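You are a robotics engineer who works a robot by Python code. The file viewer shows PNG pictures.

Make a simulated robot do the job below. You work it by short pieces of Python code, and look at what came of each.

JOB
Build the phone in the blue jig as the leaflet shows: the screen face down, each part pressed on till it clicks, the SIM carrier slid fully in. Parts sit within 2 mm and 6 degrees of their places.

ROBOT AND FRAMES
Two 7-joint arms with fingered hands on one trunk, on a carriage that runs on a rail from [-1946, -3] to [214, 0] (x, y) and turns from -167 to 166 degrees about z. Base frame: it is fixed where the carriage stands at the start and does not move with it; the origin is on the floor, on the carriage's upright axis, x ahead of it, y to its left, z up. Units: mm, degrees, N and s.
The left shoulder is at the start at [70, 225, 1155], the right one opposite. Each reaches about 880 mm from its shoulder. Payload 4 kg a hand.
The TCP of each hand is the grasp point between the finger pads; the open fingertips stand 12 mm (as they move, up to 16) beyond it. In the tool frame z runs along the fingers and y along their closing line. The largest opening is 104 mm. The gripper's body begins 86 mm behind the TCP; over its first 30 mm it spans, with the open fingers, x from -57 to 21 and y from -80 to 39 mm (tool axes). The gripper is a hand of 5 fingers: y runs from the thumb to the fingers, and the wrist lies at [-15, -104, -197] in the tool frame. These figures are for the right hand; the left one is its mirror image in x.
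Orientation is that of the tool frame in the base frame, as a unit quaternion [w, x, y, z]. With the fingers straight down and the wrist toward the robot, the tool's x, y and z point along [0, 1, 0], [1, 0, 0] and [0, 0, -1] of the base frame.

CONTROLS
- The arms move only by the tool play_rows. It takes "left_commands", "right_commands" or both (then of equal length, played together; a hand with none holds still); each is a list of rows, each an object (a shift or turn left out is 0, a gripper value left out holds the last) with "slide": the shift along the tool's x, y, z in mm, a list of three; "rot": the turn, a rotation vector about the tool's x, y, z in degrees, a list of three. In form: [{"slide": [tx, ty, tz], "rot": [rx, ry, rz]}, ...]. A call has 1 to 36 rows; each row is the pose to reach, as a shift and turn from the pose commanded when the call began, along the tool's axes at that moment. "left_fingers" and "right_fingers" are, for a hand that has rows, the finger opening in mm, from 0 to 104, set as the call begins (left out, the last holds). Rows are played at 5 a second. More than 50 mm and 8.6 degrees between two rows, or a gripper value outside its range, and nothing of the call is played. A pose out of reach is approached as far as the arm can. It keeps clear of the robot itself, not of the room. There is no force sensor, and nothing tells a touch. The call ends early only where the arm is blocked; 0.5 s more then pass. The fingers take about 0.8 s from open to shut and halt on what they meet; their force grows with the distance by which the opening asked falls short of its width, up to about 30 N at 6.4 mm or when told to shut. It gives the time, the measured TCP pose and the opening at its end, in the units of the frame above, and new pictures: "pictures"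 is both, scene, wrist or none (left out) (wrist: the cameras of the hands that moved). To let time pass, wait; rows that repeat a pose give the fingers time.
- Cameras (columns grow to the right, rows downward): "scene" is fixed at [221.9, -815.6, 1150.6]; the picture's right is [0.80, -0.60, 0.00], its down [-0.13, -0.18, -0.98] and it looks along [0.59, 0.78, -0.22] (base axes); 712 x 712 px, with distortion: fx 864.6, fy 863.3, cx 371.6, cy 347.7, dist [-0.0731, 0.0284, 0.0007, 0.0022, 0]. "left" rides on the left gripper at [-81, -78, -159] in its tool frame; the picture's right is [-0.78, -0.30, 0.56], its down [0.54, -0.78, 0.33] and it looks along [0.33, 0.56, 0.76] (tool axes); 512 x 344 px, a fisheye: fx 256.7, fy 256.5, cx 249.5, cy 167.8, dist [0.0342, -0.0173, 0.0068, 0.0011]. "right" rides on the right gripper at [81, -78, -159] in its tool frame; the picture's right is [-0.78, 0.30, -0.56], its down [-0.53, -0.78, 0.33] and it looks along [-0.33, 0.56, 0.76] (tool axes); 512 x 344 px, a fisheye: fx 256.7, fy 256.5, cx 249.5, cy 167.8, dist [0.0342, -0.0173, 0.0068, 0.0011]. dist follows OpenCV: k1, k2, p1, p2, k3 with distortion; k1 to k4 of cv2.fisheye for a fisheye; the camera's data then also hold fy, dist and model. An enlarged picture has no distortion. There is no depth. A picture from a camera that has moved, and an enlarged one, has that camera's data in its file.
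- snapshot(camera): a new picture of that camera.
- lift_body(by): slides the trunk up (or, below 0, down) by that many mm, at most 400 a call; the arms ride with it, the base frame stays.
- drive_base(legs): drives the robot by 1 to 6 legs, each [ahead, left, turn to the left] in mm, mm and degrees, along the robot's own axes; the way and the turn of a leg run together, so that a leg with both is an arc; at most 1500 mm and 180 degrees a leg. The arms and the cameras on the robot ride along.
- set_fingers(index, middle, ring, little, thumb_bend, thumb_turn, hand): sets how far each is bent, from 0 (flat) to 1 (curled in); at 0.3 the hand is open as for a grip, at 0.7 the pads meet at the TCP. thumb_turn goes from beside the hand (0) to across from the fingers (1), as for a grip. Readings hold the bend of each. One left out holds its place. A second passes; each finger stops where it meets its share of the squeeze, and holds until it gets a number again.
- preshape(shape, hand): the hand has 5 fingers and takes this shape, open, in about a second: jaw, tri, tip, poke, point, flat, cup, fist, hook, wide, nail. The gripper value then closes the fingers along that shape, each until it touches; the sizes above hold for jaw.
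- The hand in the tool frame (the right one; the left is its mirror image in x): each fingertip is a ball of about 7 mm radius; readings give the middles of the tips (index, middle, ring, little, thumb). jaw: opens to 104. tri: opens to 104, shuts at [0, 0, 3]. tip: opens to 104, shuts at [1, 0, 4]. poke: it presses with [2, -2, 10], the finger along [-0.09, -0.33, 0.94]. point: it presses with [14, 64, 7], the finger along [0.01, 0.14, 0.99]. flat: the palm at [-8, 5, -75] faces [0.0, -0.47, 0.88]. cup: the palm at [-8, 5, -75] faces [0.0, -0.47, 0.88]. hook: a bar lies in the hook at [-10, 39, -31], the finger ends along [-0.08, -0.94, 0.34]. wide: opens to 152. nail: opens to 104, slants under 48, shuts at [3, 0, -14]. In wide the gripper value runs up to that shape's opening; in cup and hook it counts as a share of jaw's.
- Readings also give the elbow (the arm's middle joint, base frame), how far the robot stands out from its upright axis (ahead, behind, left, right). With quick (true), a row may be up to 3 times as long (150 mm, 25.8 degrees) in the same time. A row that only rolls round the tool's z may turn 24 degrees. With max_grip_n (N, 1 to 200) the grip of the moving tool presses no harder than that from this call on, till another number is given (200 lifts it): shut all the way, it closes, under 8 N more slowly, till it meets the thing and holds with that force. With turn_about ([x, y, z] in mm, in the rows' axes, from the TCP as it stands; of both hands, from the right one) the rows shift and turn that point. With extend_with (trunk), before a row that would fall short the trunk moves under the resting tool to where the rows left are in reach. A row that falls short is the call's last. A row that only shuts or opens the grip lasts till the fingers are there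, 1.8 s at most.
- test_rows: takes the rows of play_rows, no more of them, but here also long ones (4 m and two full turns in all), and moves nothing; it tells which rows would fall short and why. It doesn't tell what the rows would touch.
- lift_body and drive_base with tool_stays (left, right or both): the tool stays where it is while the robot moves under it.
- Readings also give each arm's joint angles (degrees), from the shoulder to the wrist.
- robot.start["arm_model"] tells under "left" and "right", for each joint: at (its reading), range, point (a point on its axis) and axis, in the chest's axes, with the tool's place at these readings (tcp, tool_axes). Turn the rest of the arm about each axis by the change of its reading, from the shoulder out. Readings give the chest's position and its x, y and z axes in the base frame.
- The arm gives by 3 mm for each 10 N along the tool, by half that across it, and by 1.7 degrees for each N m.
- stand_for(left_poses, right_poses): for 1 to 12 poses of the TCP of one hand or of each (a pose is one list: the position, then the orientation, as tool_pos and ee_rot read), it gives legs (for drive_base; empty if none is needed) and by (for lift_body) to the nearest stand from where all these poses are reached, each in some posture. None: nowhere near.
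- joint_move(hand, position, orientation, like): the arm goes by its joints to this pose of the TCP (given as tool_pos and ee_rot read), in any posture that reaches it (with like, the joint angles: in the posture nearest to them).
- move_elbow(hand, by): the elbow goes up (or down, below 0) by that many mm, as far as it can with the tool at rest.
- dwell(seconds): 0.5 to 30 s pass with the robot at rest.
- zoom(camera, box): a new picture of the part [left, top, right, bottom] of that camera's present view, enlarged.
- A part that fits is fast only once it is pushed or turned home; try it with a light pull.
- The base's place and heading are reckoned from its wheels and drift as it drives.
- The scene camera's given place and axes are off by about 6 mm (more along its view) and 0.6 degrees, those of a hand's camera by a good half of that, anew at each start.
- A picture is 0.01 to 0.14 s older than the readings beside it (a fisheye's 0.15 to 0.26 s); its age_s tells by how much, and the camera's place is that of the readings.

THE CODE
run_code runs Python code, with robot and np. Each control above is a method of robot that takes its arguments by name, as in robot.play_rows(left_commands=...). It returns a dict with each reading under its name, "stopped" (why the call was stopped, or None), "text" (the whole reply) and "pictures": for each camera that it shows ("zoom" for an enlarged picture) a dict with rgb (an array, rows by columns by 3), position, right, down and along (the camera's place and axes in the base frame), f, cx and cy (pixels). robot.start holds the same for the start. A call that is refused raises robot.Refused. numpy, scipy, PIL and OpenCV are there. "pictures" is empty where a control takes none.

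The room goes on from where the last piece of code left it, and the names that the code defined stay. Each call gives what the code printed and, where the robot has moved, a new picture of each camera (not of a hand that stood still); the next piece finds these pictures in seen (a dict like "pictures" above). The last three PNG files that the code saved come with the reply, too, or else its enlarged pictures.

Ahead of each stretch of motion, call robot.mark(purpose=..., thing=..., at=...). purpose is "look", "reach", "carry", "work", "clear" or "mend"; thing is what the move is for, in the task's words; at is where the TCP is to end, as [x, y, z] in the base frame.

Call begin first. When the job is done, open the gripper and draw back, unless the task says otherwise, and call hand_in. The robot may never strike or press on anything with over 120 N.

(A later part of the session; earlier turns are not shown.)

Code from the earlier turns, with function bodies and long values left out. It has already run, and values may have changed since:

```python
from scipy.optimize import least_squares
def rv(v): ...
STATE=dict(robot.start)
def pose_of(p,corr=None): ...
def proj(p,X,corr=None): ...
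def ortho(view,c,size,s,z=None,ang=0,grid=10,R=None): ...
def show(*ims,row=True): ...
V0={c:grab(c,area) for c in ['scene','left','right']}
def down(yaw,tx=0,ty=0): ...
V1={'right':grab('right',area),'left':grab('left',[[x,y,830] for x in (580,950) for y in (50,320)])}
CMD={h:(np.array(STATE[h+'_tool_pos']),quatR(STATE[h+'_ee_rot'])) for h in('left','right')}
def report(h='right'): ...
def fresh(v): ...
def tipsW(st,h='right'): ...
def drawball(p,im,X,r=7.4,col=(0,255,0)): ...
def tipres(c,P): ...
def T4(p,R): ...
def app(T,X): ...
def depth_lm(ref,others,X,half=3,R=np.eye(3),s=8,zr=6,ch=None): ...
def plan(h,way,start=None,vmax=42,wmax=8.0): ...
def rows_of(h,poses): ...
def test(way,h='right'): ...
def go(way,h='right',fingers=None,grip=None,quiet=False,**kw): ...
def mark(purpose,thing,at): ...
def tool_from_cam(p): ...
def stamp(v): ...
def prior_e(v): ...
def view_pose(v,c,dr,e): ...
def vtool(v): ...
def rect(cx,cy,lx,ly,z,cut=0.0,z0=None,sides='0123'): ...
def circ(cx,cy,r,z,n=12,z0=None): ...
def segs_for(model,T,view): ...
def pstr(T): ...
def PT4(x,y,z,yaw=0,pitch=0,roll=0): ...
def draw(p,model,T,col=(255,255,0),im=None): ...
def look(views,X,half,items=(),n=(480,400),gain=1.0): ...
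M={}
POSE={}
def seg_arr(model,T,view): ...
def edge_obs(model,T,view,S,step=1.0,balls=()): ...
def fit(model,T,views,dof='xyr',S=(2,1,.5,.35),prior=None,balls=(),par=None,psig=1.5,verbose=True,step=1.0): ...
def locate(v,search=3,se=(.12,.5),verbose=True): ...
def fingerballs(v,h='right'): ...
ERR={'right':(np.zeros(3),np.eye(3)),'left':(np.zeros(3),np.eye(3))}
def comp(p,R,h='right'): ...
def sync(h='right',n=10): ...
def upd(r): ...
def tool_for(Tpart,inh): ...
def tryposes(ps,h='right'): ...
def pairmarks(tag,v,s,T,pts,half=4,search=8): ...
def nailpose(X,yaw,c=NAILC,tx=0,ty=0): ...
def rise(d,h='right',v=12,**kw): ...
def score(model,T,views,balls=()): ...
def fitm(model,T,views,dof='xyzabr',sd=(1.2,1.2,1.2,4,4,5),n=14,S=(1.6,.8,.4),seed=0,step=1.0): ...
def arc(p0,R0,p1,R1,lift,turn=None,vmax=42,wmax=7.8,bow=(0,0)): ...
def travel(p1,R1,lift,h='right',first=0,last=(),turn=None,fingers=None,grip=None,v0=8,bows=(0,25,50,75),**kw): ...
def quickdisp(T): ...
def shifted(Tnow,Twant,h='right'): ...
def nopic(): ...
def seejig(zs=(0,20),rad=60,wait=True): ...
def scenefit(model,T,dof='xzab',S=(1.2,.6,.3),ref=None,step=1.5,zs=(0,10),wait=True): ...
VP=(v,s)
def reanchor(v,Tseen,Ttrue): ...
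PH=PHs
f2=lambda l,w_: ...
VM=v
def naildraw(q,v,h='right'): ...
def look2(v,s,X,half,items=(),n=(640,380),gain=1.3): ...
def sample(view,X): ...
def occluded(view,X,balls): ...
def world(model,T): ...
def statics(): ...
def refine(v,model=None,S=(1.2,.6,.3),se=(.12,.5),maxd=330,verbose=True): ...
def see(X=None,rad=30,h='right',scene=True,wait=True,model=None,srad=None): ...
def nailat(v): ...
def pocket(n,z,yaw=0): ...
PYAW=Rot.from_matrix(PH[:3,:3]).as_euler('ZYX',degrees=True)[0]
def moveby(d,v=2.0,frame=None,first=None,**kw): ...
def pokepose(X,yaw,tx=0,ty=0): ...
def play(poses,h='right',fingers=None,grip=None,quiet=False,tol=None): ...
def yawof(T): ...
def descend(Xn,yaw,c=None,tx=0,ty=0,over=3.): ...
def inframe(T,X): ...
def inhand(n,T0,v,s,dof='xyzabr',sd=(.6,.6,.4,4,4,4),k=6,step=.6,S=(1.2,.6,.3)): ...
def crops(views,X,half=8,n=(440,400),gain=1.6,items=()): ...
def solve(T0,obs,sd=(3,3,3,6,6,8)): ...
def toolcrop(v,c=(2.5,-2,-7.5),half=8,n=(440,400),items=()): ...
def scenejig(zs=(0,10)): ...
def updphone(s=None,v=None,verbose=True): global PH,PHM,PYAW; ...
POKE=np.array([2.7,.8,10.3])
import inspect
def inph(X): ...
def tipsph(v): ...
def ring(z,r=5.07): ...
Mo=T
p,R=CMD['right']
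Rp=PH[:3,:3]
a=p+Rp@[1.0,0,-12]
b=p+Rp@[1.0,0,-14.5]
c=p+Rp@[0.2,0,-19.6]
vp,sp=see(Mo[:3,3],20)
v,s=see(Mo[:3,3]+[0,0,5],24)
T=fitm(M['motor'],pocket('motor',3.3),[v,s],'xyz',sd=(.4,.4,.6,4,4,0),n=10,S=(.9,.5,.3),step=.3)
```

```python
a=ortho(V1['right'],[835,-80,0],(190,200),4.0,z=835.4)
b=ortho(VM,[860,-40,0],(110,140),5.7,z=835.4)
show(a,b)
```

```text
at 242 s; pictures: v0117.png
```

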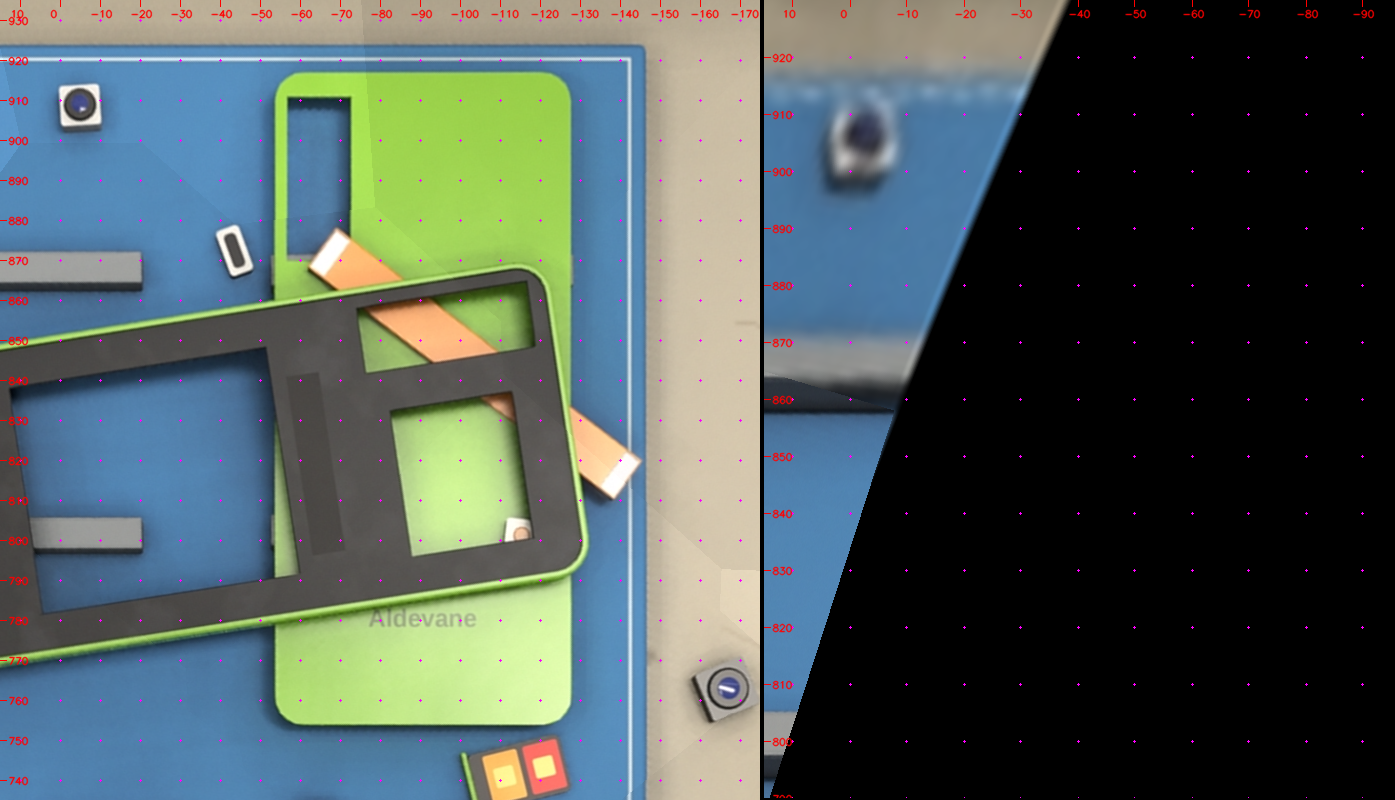

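```python
NAILC=np.array([2.8,-0.6,-6.7])
def nailpose(X,yaw,c=None,tx=0,ty=0):
    R=down(yaw,tx,ty);return np.asarray(X,float)-R@(NAILC if c is None else c),R
Xe=np.array([874.6,-42.3,827.8]);ye=3
ERR['right']=(np.array([0,-0.3,-0.9]),ERR['right'][1])
pg,Rg=nailpose(Xe+[0,0,13],ye)
mark('reach','earpiece',nailpose(Xe,ye)[0])
upd(robot.preshape(shape='nail',hand='right'))
travel(*comp(pg+[0,0,10],Rg),905,last=[comp(pg,Rg)+(5,)],fingers=12.5)
v,s=see(POSE['ear'][:3,3],28)
T=fitm(M['ear'],POSE['ear'],[v,s],'xyr',sd=(.7,.7,.5,0,0,4),n=6,step=.5)
print(nailat(v))
look2(v,s,T[:3,3]+[0,0,5],24,[(M['ear'],T)],n=(640,520))
```

```text
t 247.7 right at [876.  -45.4 836.1] err [ 0.65 -0.64  1.1 ] rot err [0.14 0.13 0.14] w 13.7 tips [2.9, 13.0, -14.2] [3.0, -14.6, -15.8]
edges 241 in 227 marks 9 e [ 0.05 -0.   -0.05 -0.89 -0.18 -0.54]
tool [875.16 -45.24 834.22] err [-0.19 -0.48 -0.78] rot [0.06 0.01 0.23] w 13.7 [[2.9, 13.0, -14.2], [3.0, -14.6, -15.8]]
scores [24, 24, 24, 24, 23]
fit p [874.53 -43.69 829.99] yaw 19.9 pitch 0.0 roll 0.0 pts [48, 27] in [38, 6] med 0.09 
[874.42 -42.46 840.92]
at 248 s; pictures: scene, right, v0118.png
```

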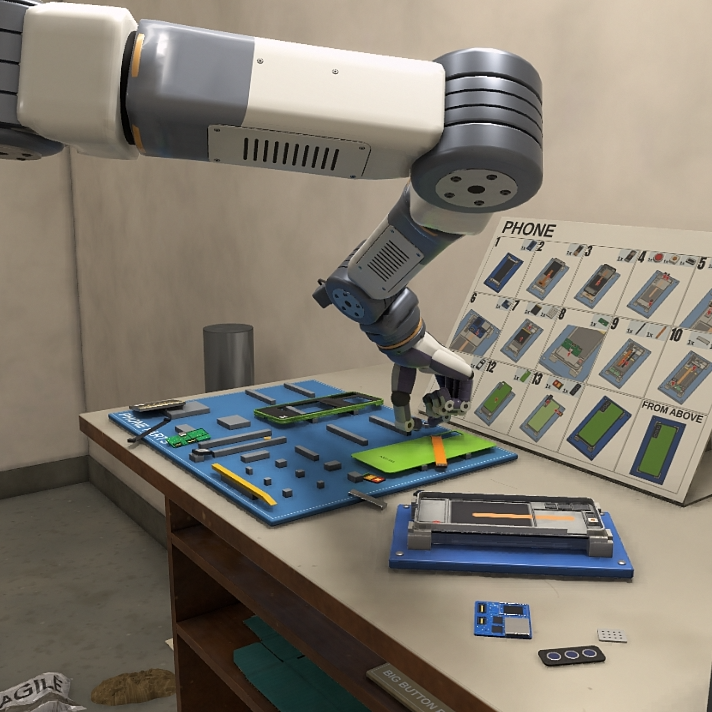

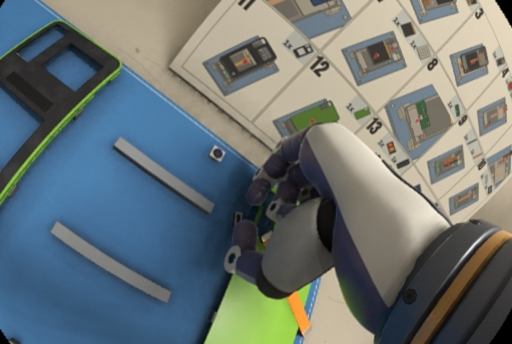

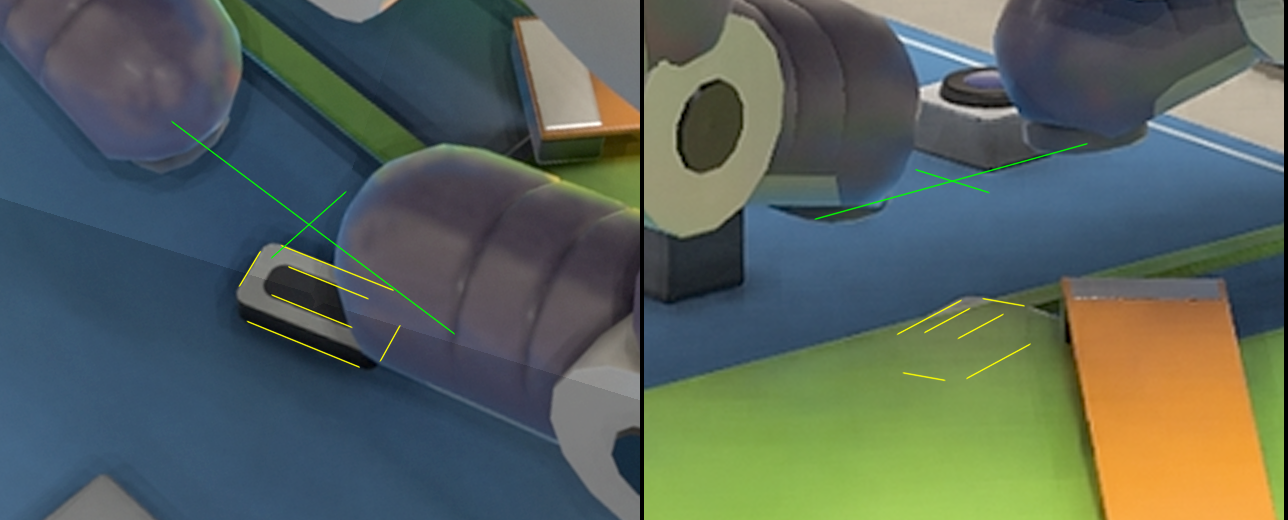

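```python
POSE['ear']=T
Xe=np.array([874.5,-42.4,827.8])
descend(Xe,ye)
play([CMD['right']],fingers=0,grip=2.5,quiet=True)
v,s=see(POSE['ear'][:3,3],24)
print(nailat(v))
T,INH=inhand('ear',POSE['ear'],v,None,'xyzabr',sd=(.7,.7,.3,3,3,6),k=10,step=.3,S=(1.,.5,.3))
look2(v,s,T[:3,3]+[0,0,2],13,[(M['ear'],T)],n=(640,520),gain=1.6)
```

```text
edges 238 in 228 marks 5 e [-0.06 -0.02  0.04 -0.37 -0.85 -0.81]
tool [875.04 -45.09 821.09] err [-0.39 -0.4  -0.78] rot [-0.11  0.14 -0.14] w 6.7 [[3.1, 9.1, -14.5], [2.3, -12.6, -15.5]]
[874.33 -42.3  827.79]
scores [17, 13, 12, 7, 7]
fit p [878.34 -40.43 829.96] yaw 16.8 pitch -13.2 roll -5.7 pts [65] in [61] med 0.03 
in hand p [4.48 3.48 -8.89] yaw 75.8 pitch 13.4 roll 174.5
at 251 s; pictures: scene, right, v0119.png
```

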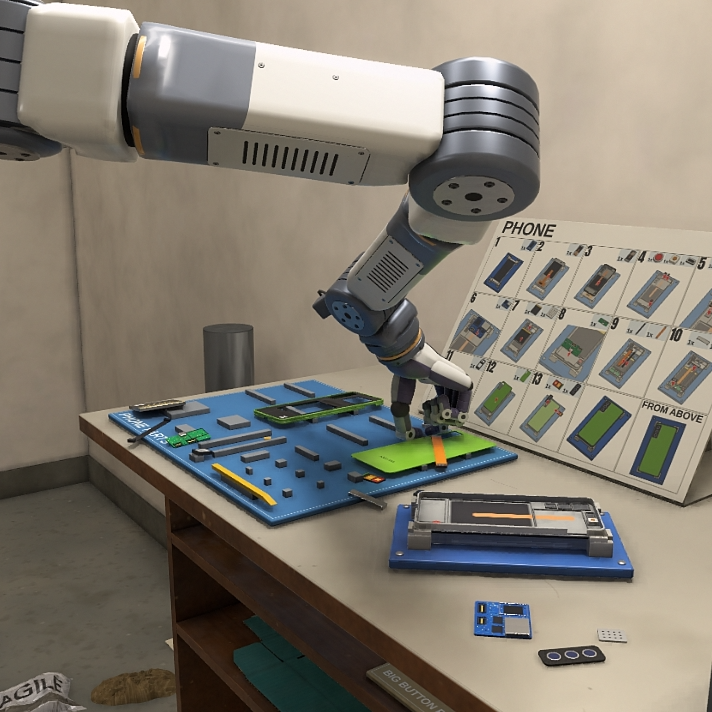

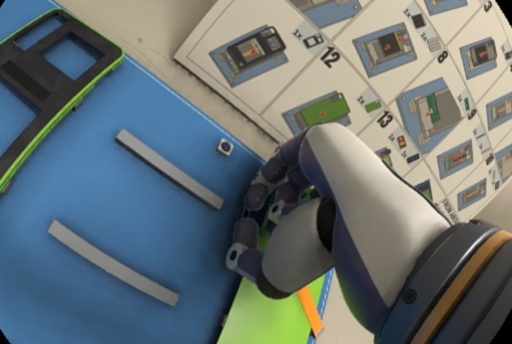

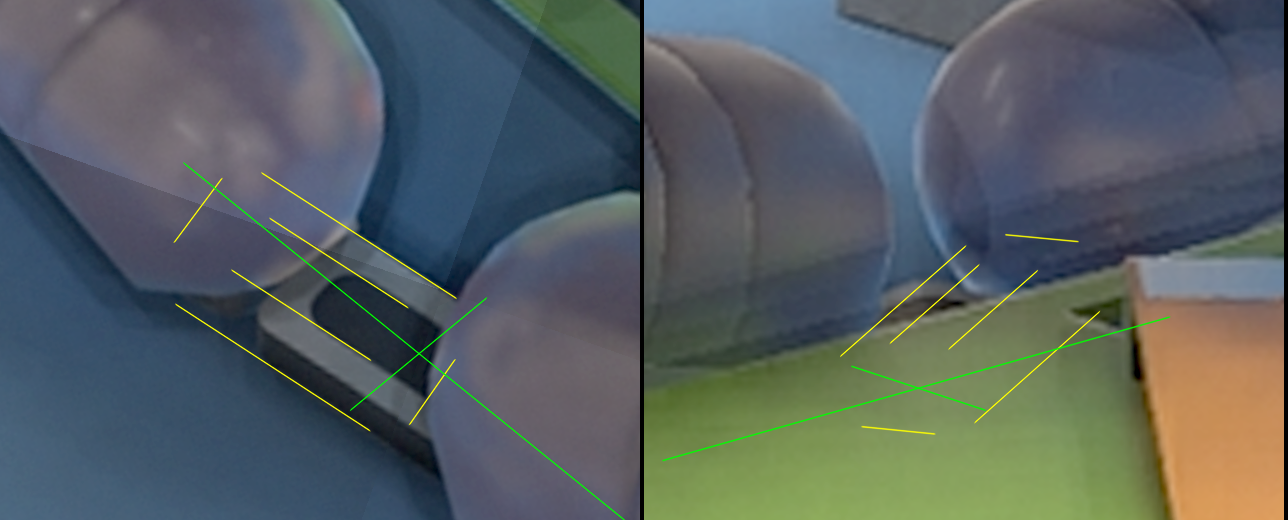

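```python
best=None
for yy in(4,9,14):
    T=fit(M['ear'],PT4(874.3,-43.3,830.0,yy),[v],'xyr',S=(1,.6,.3),step=.3,prior=[1,1,1,8,8,8])
q=crops([v],T[:3,3],8,(600,500),items=[(M['ear'],T)])
```

```text
fit p [874.38 -43.91 830.00] yaw 8.6 pitch 0.0 roll 0.0 pts [36] in [18] med 0.11 
fit p [874.40 -43.90 830.00] yaw 8.6 pitch 0.0 roll 0.0 pts [36] in [18] med 0.11 
fit p [873.63 -43.37 830.00] yaw 21.7 pitch 0.0 roll 0.0 pts [26] in [12] med 0.13
at 251 s; pictures: v0120.png
```

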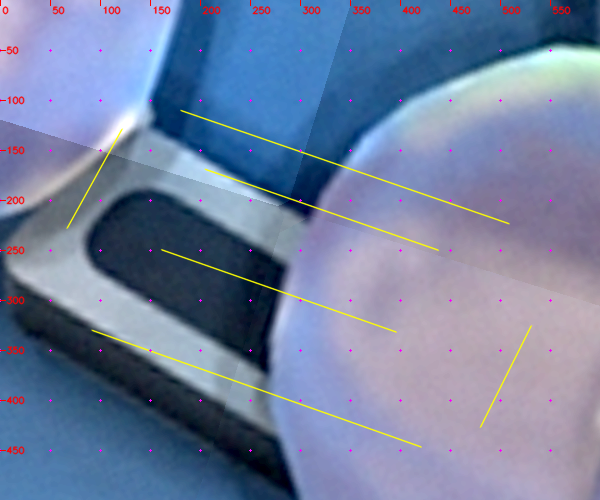

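```python
def solveL(T0,pts=(),lines=(),sd=(3,3,3,6,6,12),verbose=True):
    """pts: (picture, point in part, uv); lines: (picture, A, B in part, [uv,...])"""
    def f(x):
        T=T0@T4(x[:3],rv(x[3:]));r=[]
        for q,p,uv in pts: r+=list((proj(q,app(T,p))-uv)/(q['f']/np.linalg.norm(T[:3,3]-q['adj'][1])))
        for q,A,B,uvs in lines:
            a,b=proj(q,app(T,np.array([A,B],float)));n=np.array([a[1]-b[1],b[0]-a[0]]);n/=np.linalg.norm(n)
            r+=list((np.array(uvs,float).reshape(-1,2)-a)@n/(q['f']/np.linalg.norm(T[:3,3]-q['adj'][1])))
        return np.r_[np.array(r)/.12,x/sd]
    r=least_squares(f,np.zeros(6));T=T0@T4(r.x[:3],rv(r.x[3:]))
    if verbose: print('solved',pstr(T),'res',(r.fun[:-6]*.12).round(2))
    return T
q0=q[0]
T=solveL(PT4(874.4,-43.6,830,8),[],[(q0,(6,3,0),(-6,3,0),[(30,285),(265,430)]),(q0,(6,-3,0),(-6,-3,0),[(160,135),(310,222)]),(q0,(6,1.45,0),(-6,1.45,0),[(110,272),(270,372)]),(q0,(6,-1.45,0),(-6,-1.45,0),[(170,193),(290,262)]),(q0,(6,3,-2.5),(-6,3,-2.5),[(30,338),(285,497)]),(q0,(6,3,0),(6,-3,0),[(15,235)]),(q0,(4.85,3,0),(4.85,-3,0),[(100,215)])],sd=(2,2,.3,4,4,12))
INH=np.linalg.inv(T4(*vtool(v)))@T;print(pstr(INH))
q=crops([v],T[:3,3]+[2,0,0],8,(600,500),items=[(M['ear'],T)])
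```

```text
solved p [873.59 -41.19 830.02] yaw 7.6 pitch 0.9 roll -0.5 res [ 0.04  0.02  0.06 -0.03 -0.    0.03 -0.1  -0.19  0.09  0.08 -0.12  0.12]
p [3.94 -1.29 -8.94] yaw 85.0 pitch -0.8 roll 179.6
at 251 s; pictures: v0121.png
```

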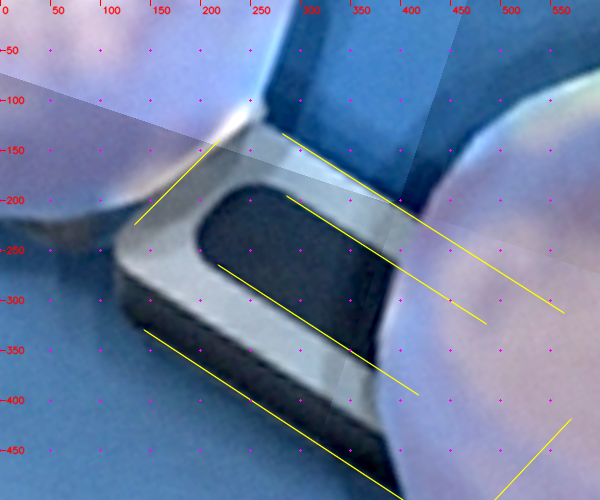

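```python
INH_e=INH.copy()
Tw=pocket('ear',11.5,90);pg,Rg=tool_for(Tw,INH);print(pg,yawof(T4(pg,Rg)))
mark('carry','earpiece',pg-[0,0,4.5])
ERR['right']=(np.array([-0.3,-0.4,-0.9]),np.eye(3))
travel(*comp(pg+[0,0,8],Rg),885,first=16,v0=5,last=[comp(pg,Rg)+(4,)],vmax=32)
v,s=see(Tw[:3,3],24)
Tp=T4(*vtool(v))@INH;print(pstr(np.linalg.inv(PH)@Tp))
Q=crops([v,s],Tp[:3,3]-[0,0,3],12,(640,560),items=[(M['ear'],Tp),(rect(0,0,12.8,6.8,1.2),pocket('ear',0,90))])
```

```text
[ 814.6  -352.37  850.82] 132.81465211376954
t 255.2 right at [ 814.1 -351.9  852.2] err [-0.8   0.07  0.48] rot err [ 0.02 -0.14 -0.1 ] w 6.7 tips [3.1, 9.1, -14.5] [2.3, -12.6, -15.5]
edges 995 in 706 marks 20 e [-0.06  0.06 -0.07 -0.3  -0.9  -0.65]
tool [ 814.53 -352.79  851.25] err [-0.37 -0.82 -0.47] rot [-0.14 -0.08 -0.15] w 6.7 [[3.1, 9.1, -14.5], [2.3, -12.6, -15.5]]
p [75.30 5.48 11.92] yaw 89.8 pitch 0.1 roll -0.2
at 256 s; pictures: scene, right, v0122.png
```

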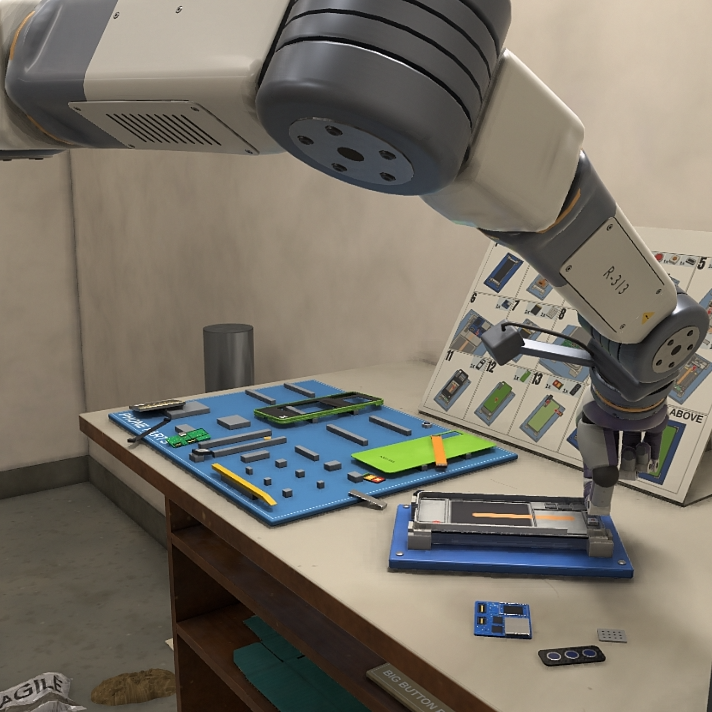

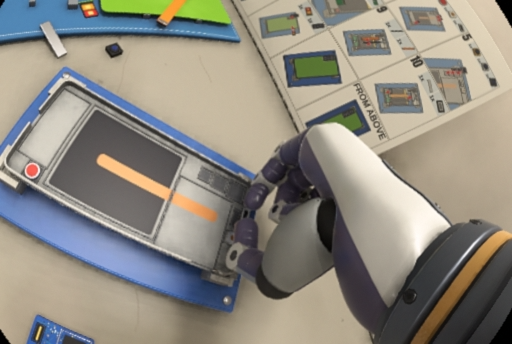

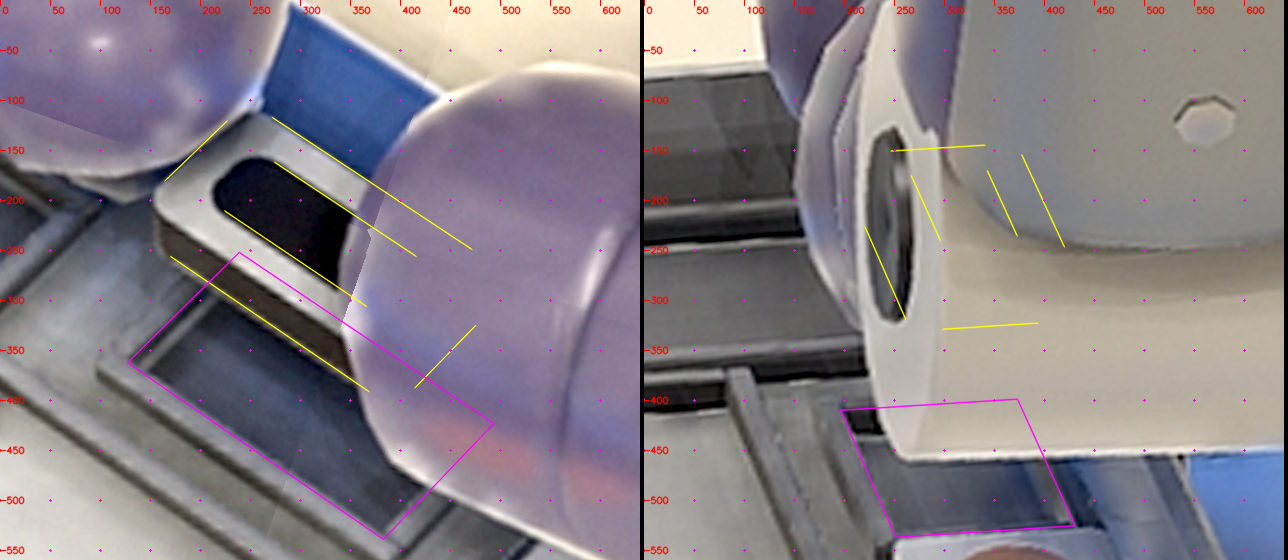

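```python
moveby([-0.25,0.3,-4.8],v=1.3)
v,s=see(Tw[:3,3],20,scene=False)
Tp=T4(*vtool(v))@INH;print(pstr(np.linalg.inv(PH)@Tp))
Q=crops([v],Tp[:3,3]-[0,0,2],10,(640,560),items=[(M['ear'],Tp),(rect(0,0,12.8,6.8,1.2),pocket('ear',0,90))])
```

```text
edges 971 in 709 marks 20 e [-0.05 -0.02 -0.03 -0.57 -1.3  -0.32]
tool [ 814.37 -352.95  846.66] err [-0.54 -1.37 -0.26] rot [-0.15 -0.09 -0.12] w 6.7 [[3.1, 9.1, -14.5], [2.3, -12.6, -15.5]]
p [75.29 5.25 7.33] yaw 89.9 pitch 0.1 roll -0.2
at 257 s; pictures: scene, right, v0123.png
```

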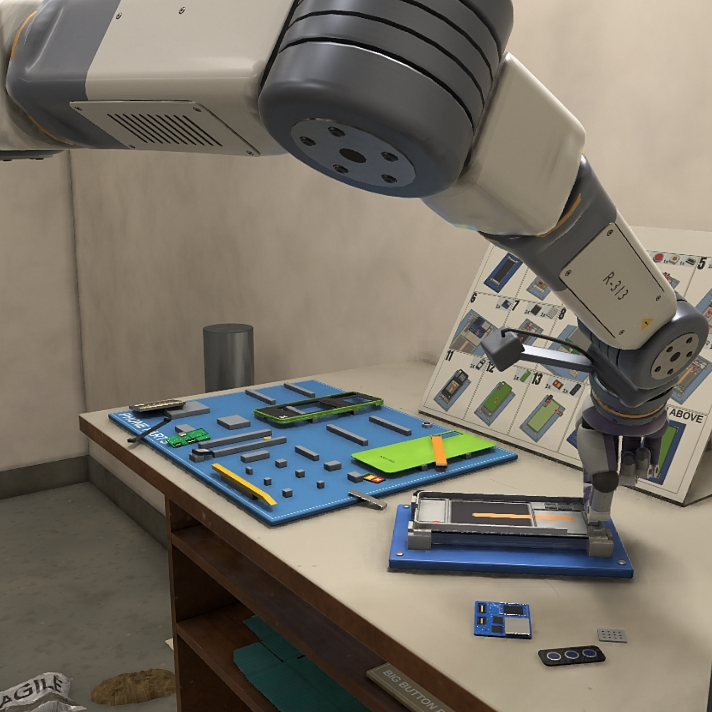

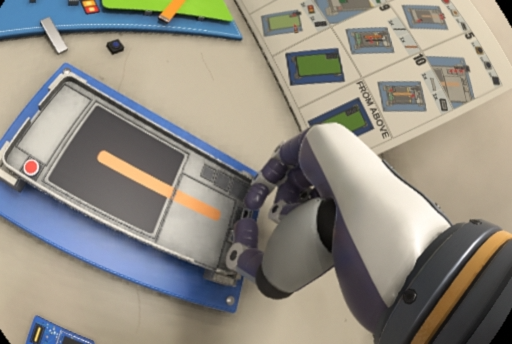

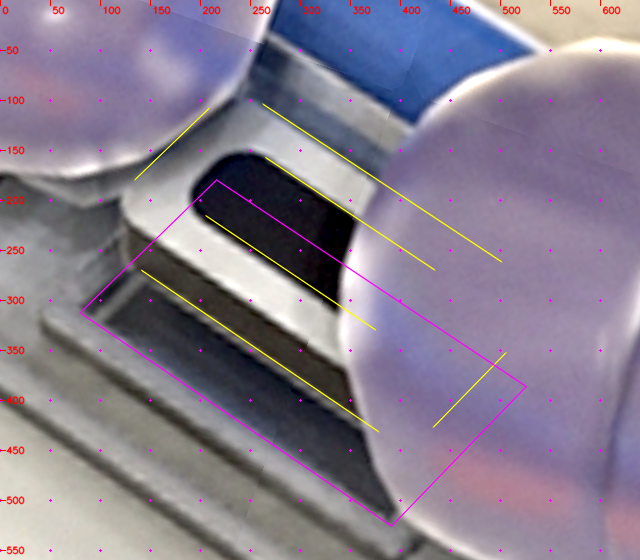

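```python
moveby([-0.3,0.7,-0.6],v=1)
play([CMD['right']]*2,fingers=12,quiet=True)
yp=PYAW+88;Xm=app(PH,[73.3,5.0,3.7]);pg,Rg=pokepose(Xm+[0,0,13],yp)
mark('work','earpiece',pokepose(Xm,yp)[0])
p,R=CMD['right']
go([(p+[0,0,4],R,3),comp(pg,Rg)+(10,)],quiet=True)
upd(robot.preshape(shape='poke',hand='right'))
v,s=see(Xm+[0,0,5],24)
T=fitm(M['ear'],pocket('ear',3.7,90),[v,s],'xyzr',sd=(.6,.6,.4,0,0,4),n=10,S=(.9,.5,.3),step=.3)
print(pstr(np.linalg.inv(PH)@T));p,R=vtool(v);print('tip',inph(p+R@POKE),STATE['right_fingertips'][0])
Q=crops([v,s],T[:3,3]+[0,0,3],13,(640,560),items=[(M['ear'],T),(circ(0,0,1,0),T4(p+R@POKE,np.eye(3)))])
```

```text
edges 1087 in 728 marks 23 e [-0.05  0.   -0.12 -0.6  -0.48 -0.99]
tool [ 809.1  -351.97  874.26] err [-1.88 -0.99 -1.27] rot [-0.12 -0.14  0.05] w 0.0 [[1.7, -0.6, 2.6], [6.2, -2.7, -41.7]]
scores [35, 34, 34, 34, 33]
fit p [809.92 -351.64 852.51] yaw 46.1 pitch 0.0 roll 0.0 pts [64, 129] in [32, 74] med 0.11 
p [75.11 4.28 4.24] yaw 88.3 pitch 0.0 roll 0.0
tip [72.06  4.38 15.69] [1.7, -0.6, 2.6]
at 262 s; pictures: scene, right, v0124.png
```

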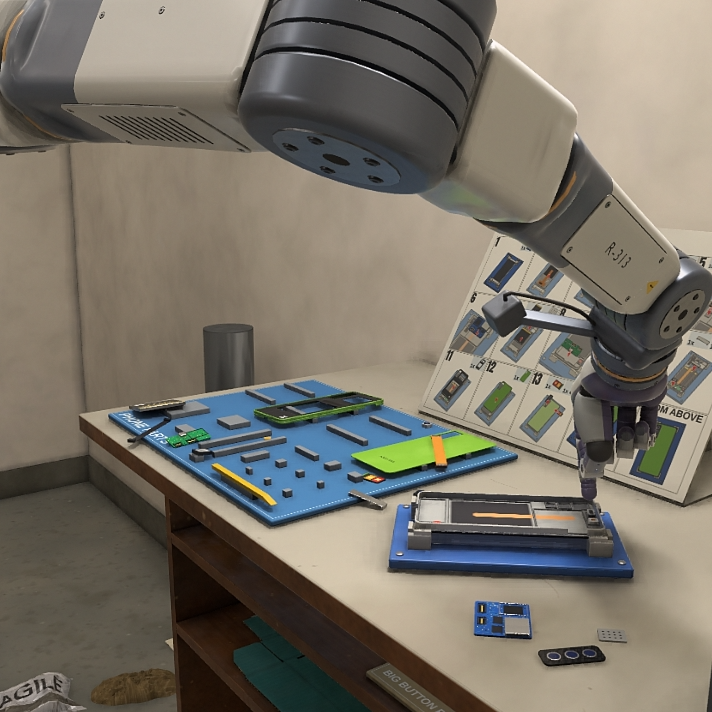

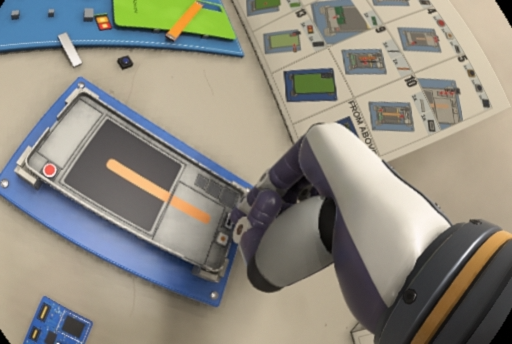

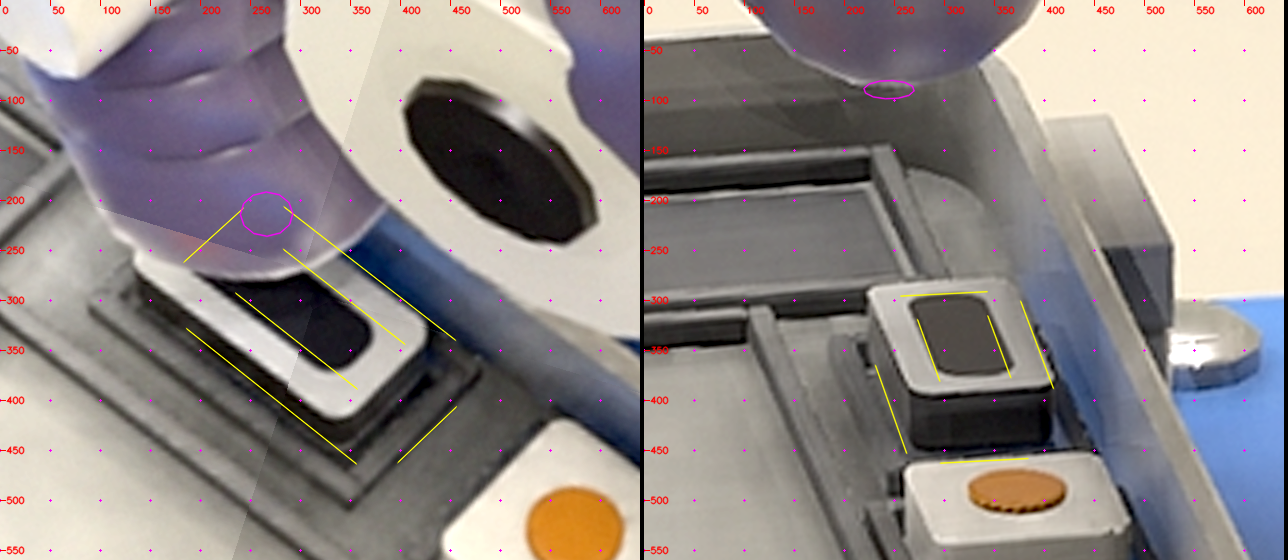

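```python
T=fit(M['ear'],PH@PT4(75.0,6.5,3.8,90),[v,s],'xyzr',S=(.5,.3,.25),step=.3)
print(pstr(np.linalg.inv(PH)@T))
Q=crops([v,s],T[:3,3]+[0,0,0],10,(640,480),items=[(M['ear'],T),(rect(0,0,14.4,8.4,1.2),pocket('ear',0,90))])
```

```text
fit p [811.62 -350.21 851.68] yaw 47.1 pitch 0.0 roll 0.0 pts [65, 131] in [52, 78] med 0.08 
p [75.41 6.48 3.41] yaw 89.3 pitch 0.0 roll 0.0
at 262 s; pictures: v0125.png
```

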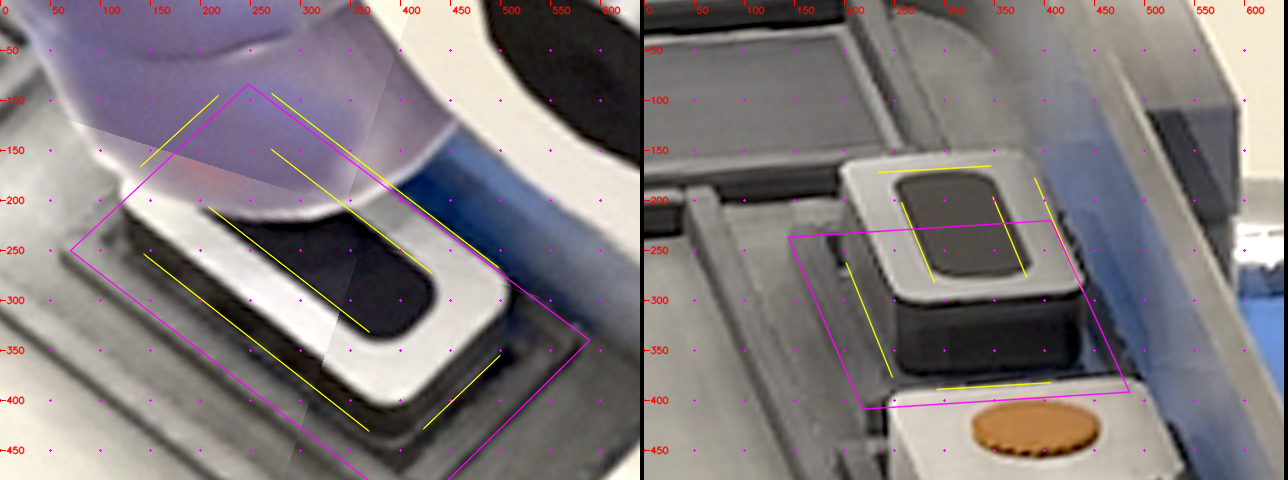

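```python
def pressat(d,gap,depth=4.8,drag=(0,0),back=None,look_=True,X=None):
    """d: sideways shift (phone axes) of the tip; gap: height of the tip above the part; depth: beyond first touch"""
    p,R=CMD['right'];Rp=PH[:3,:3];d=np.r_[d[:2],0];g=np.r_[drag,0]
    a=p+Rp@d+[0,0,-gap+2];b=p+Rp@d+[0,0,-gap-.3];c=p+Rp@(d+g)+[0,0,-gap-depth]
    go([(a,R,5),(b,R,1.3),(c,R,1.3)],quiet=True)
    out=see(X,18) if look_ else play([CMD['right']]*2,quiet=True)
    go([(b,R,2.5),(p+Rp@d+[0,0,(back-gap) if back else 0],R,6)],quiet=True)
    return out
vp,sp=pressat([1.0,1.3],11.9,5.2,(0,0),back=17,X=T[:3,3])
sj=updphone()
v,s=see(T[:3,3]+[0,0,5],24)
Ts=PH@PT4(74.9,6.0,2.55,90)
Q=crops([vp,sp,v,s],Ts[:3,3]+[0,0,0],9,(340,300),items=[(M['ear'],Ts)])
Q=crops([v,s],Ts[:3,3]+[0,0,0],10,(640,480),items=[(M['ear'],Ts),(rect(0,0,14.4,8.4,1.2),pocket('ear',0,90))])
```

```text
edges 1010 in 669 marks 24 e [ 0.01  0.03 -0.08 -0.93 -1.31 -0.57]
tool [ 811.64 -350.41  860.47] err [-0.95  0.27  2.04] rot [-0.03 -0.28 -0.  ] w 0.0 [[3.1, -2.1, 2.1], [5.4, -3.1, -41.3]]
phone moved p [0.55 0.27 0.00] yaw 0.3 pitch 0.0 roll 0.0 | from first p [0.57 0.48 0.00] yaw 0.0 pitch 0.0 roll 0.0
edges 1141 in 781 marks 24 e [-0.07 -0.04 -0.03 -0.76 -0.57 -0.54]
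tool [ 811.96 -351.69  879.35] err [-0.63 -1.01 -1.27] rot [-0.14 -0.1   0.11] w 0.0 [[1.9, 0.9, 3.4], [5.4, -3.1, -41.3]]
at 267 s; pictures: scene, right, v0126.png, v0127.png
```

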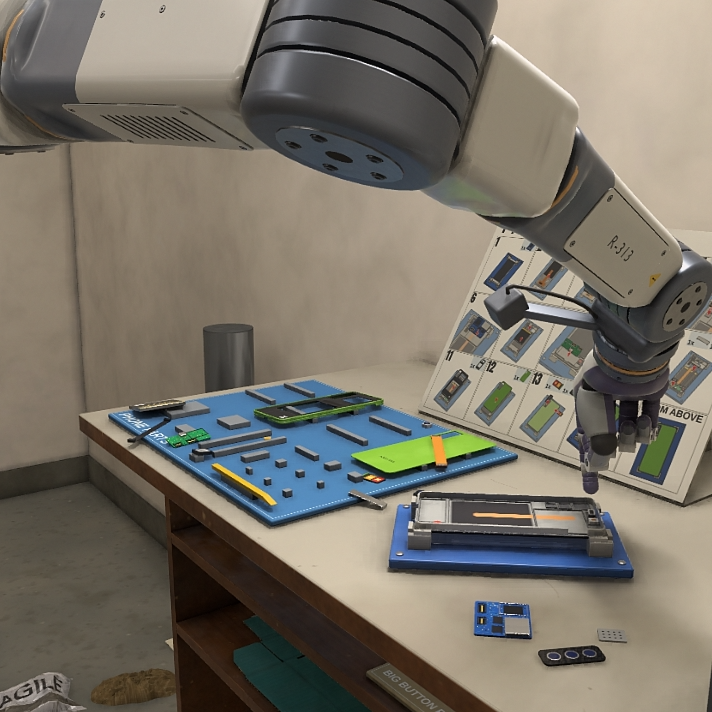

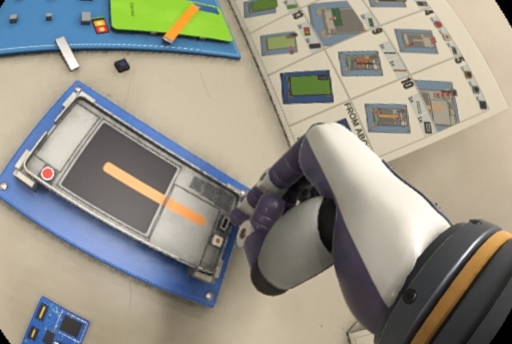

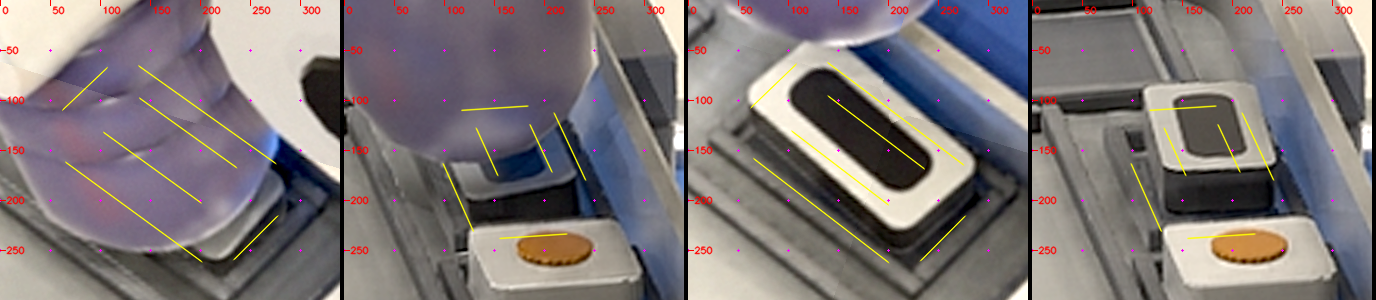

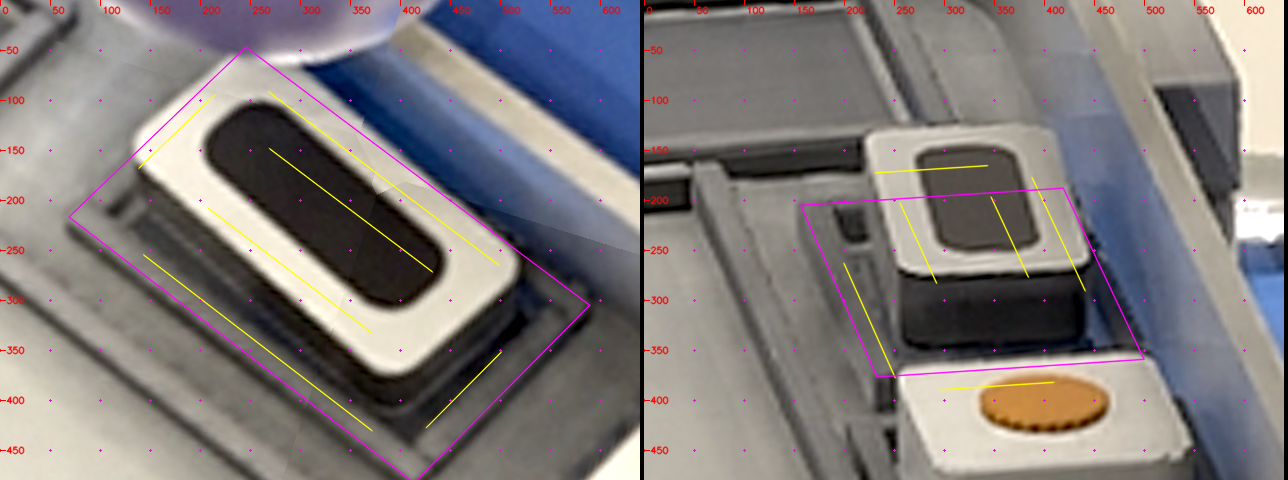

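```python
T=fit(M['ear'],PH@PT4(75.5,6.6,3.75,86),[v,s],'xyzr',S=(.5,.3,.25),step=.3)
print(pstr(np.linalg.inv(PH)@T))
Q=crops([v,s],T[:3,3]+[0,0,-1],9,(680,560),items=[(M['ear'],T),(rect(0,0,12.8,6.8,1.2),pocket('ear',0,90))])
```

```text
fit p [812.01 -350.31 852.28] yaw 44.7 pitch 0.0 roll 0.0 pts [130, 131] in [108, 90] med 0.08 
p [75.25 6.05 4.01] yaw 86.7 pitch 0.0 roll 0.0
at 267 s; pictures: v0128.png
```

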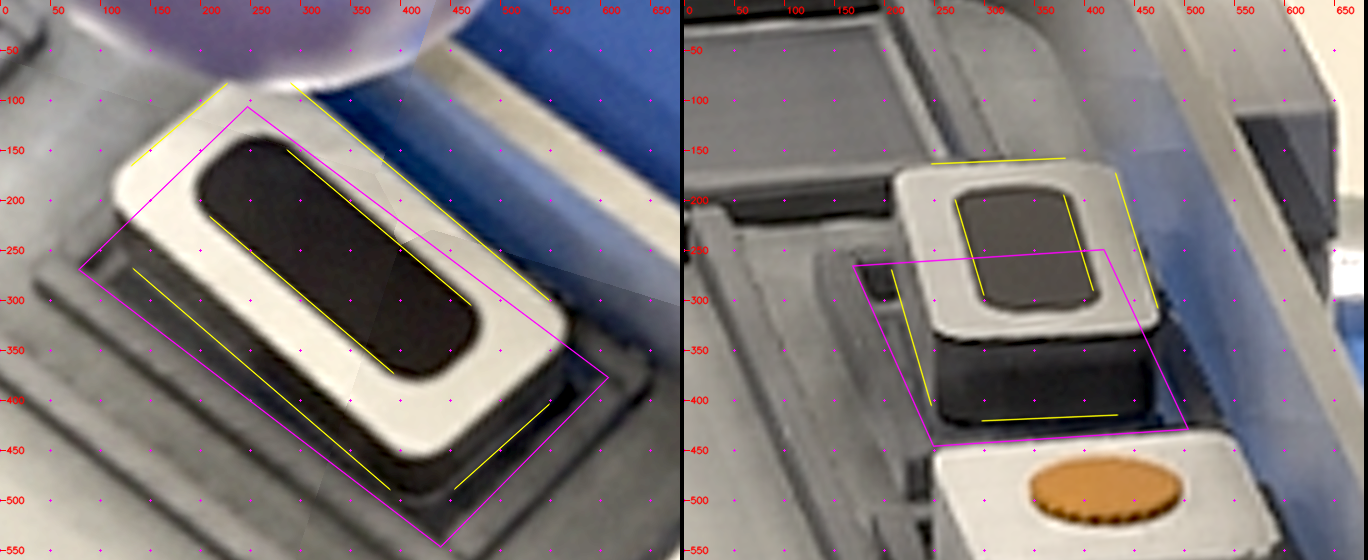

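```python
Te=T.copy()
PNAIL=np.array([2.5,4.0,10.4])
yp=PYAW;Rg=down(yp,8);Xm=app(PH,[75.0,6.4,3.9]);pg=Xm+[0,0,6]-Rg@PNAIL
mark('mend','earpiece',pg-[0,0,7])
ERR['right']=(np.array([-0.6,-0.6,-1.0]),np.eye(3))
travel(*comp(pg+[0,0,5],Rg),CMD['right'][0][2],last=[comp(pg,Rg)+(2.5,)])
v,s=see(Xm+[0,0,4],22)
p,R=vtool(v);print('nail',inph(p+R@PNAIL),STATE['right_fingertips'][0])
Q=crops([v,s],Xm+[0,0,4],13,(640,560),items=[(M['ear'],Te),(circ(0,0,1,0),T4(p+R@PNAIL,np.eye(3)))])
```

```text
t 270.4 right at [ 808.7 -349.3  869.4] err [-0.41  0.16 -0.62] rot err [ 0.03 -0.28 -0.2 ] w 0.0 tips [1.9, 0.9, 3.4] [5.4, -3.1, -41.3]
edges 723 in 476 marks 5 e [ 0.02 -0.01  0.03 -1.58 -1.09 -1.16]
tool [ 807.69 -349.59  868.92] err [-1.42 -0.13 -1.1 ] rot [ 0.09 -0.18  0.02] w 0.0 [[1.9, 0.9, 3.4], [5.4, -3.1, -41.3]]
nail [74.09  6.24  9.81] [1.9, 0.9, 3.4]
at 271 s; pictures: scene, right, v0129.png
```

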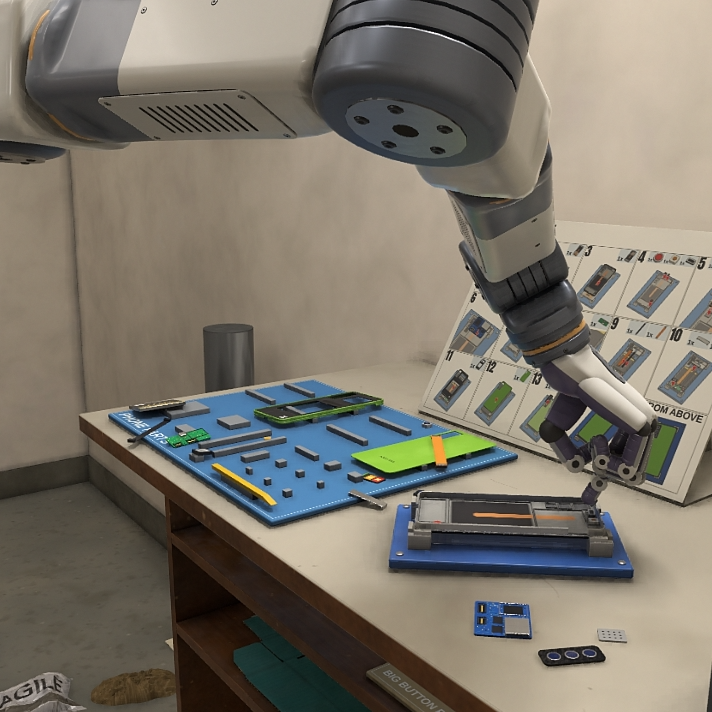

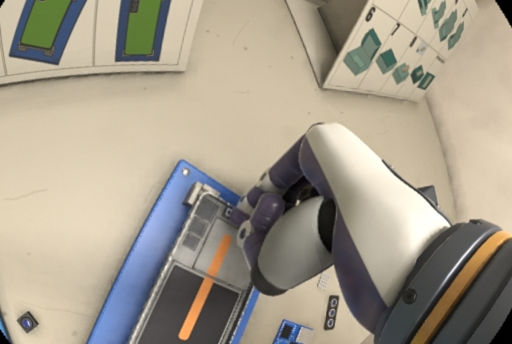

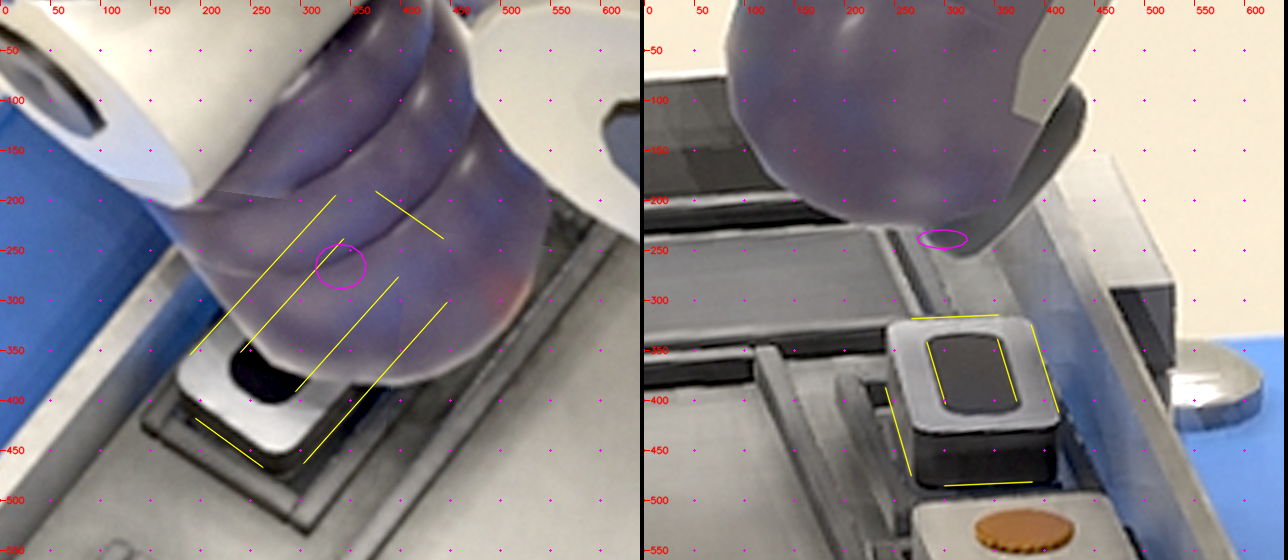

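```python
vp,sp=pressat([0.8,0.2],5.8,6.0,(0.5,0),back=16,X=Te[:3,3])
sj=updphone()
v,s=see(Te[:3,3]+[0,0,5],24)
Ts=PH@PT4(75.1,5.8,2.7,90)
Q=crops([vp,sp,v,s],Ts[:3,3]+[0,0,0],9,(340,300),items=[(M['ear'],Ts)])
Q=crops([v,s],Ts[:3,3]+[0,0,0],10,(640,480),items=[(M['ear'],Ts),(rect(0,0,14.4,8.4,1.2),pocket('ear',0,90))])
```

```text
edges 673 in 434 marks 5 e [-0.05 -0.01  0.07 -0.06 -0.41 -0.69]
tool [ 809.07 -350.48  860.26] err [-1.15 -0.3   2.04] rot [ 0.02 -0.3   0.09] w 0.0 [[3.0, -1.1, 1.7], [5.4, -3.1, -41.3]]
phone moved p [0.12 0.03 0.00] yaw -0.0 pitch 0.0 roll 0.0 | from first p [0.69 0.51 0.00] yaw -0.0 pitch 0.0 roll 0.0
edges 770 in 504 marks 5 e [ 0.1   0.04  0.01 -1.52 -0.08 -0.72]
tool [ 809.6  -349.25  879.56] err [-0.25  0.6  -0.66] rot [ 0.12 -0.16  0.07] w 0.0 [[2.5, 1.4, 3.4], [5.4, -3.1, -41.3]]
at 276 s; pictures: scene, right, v0130.png, v0131.png
```

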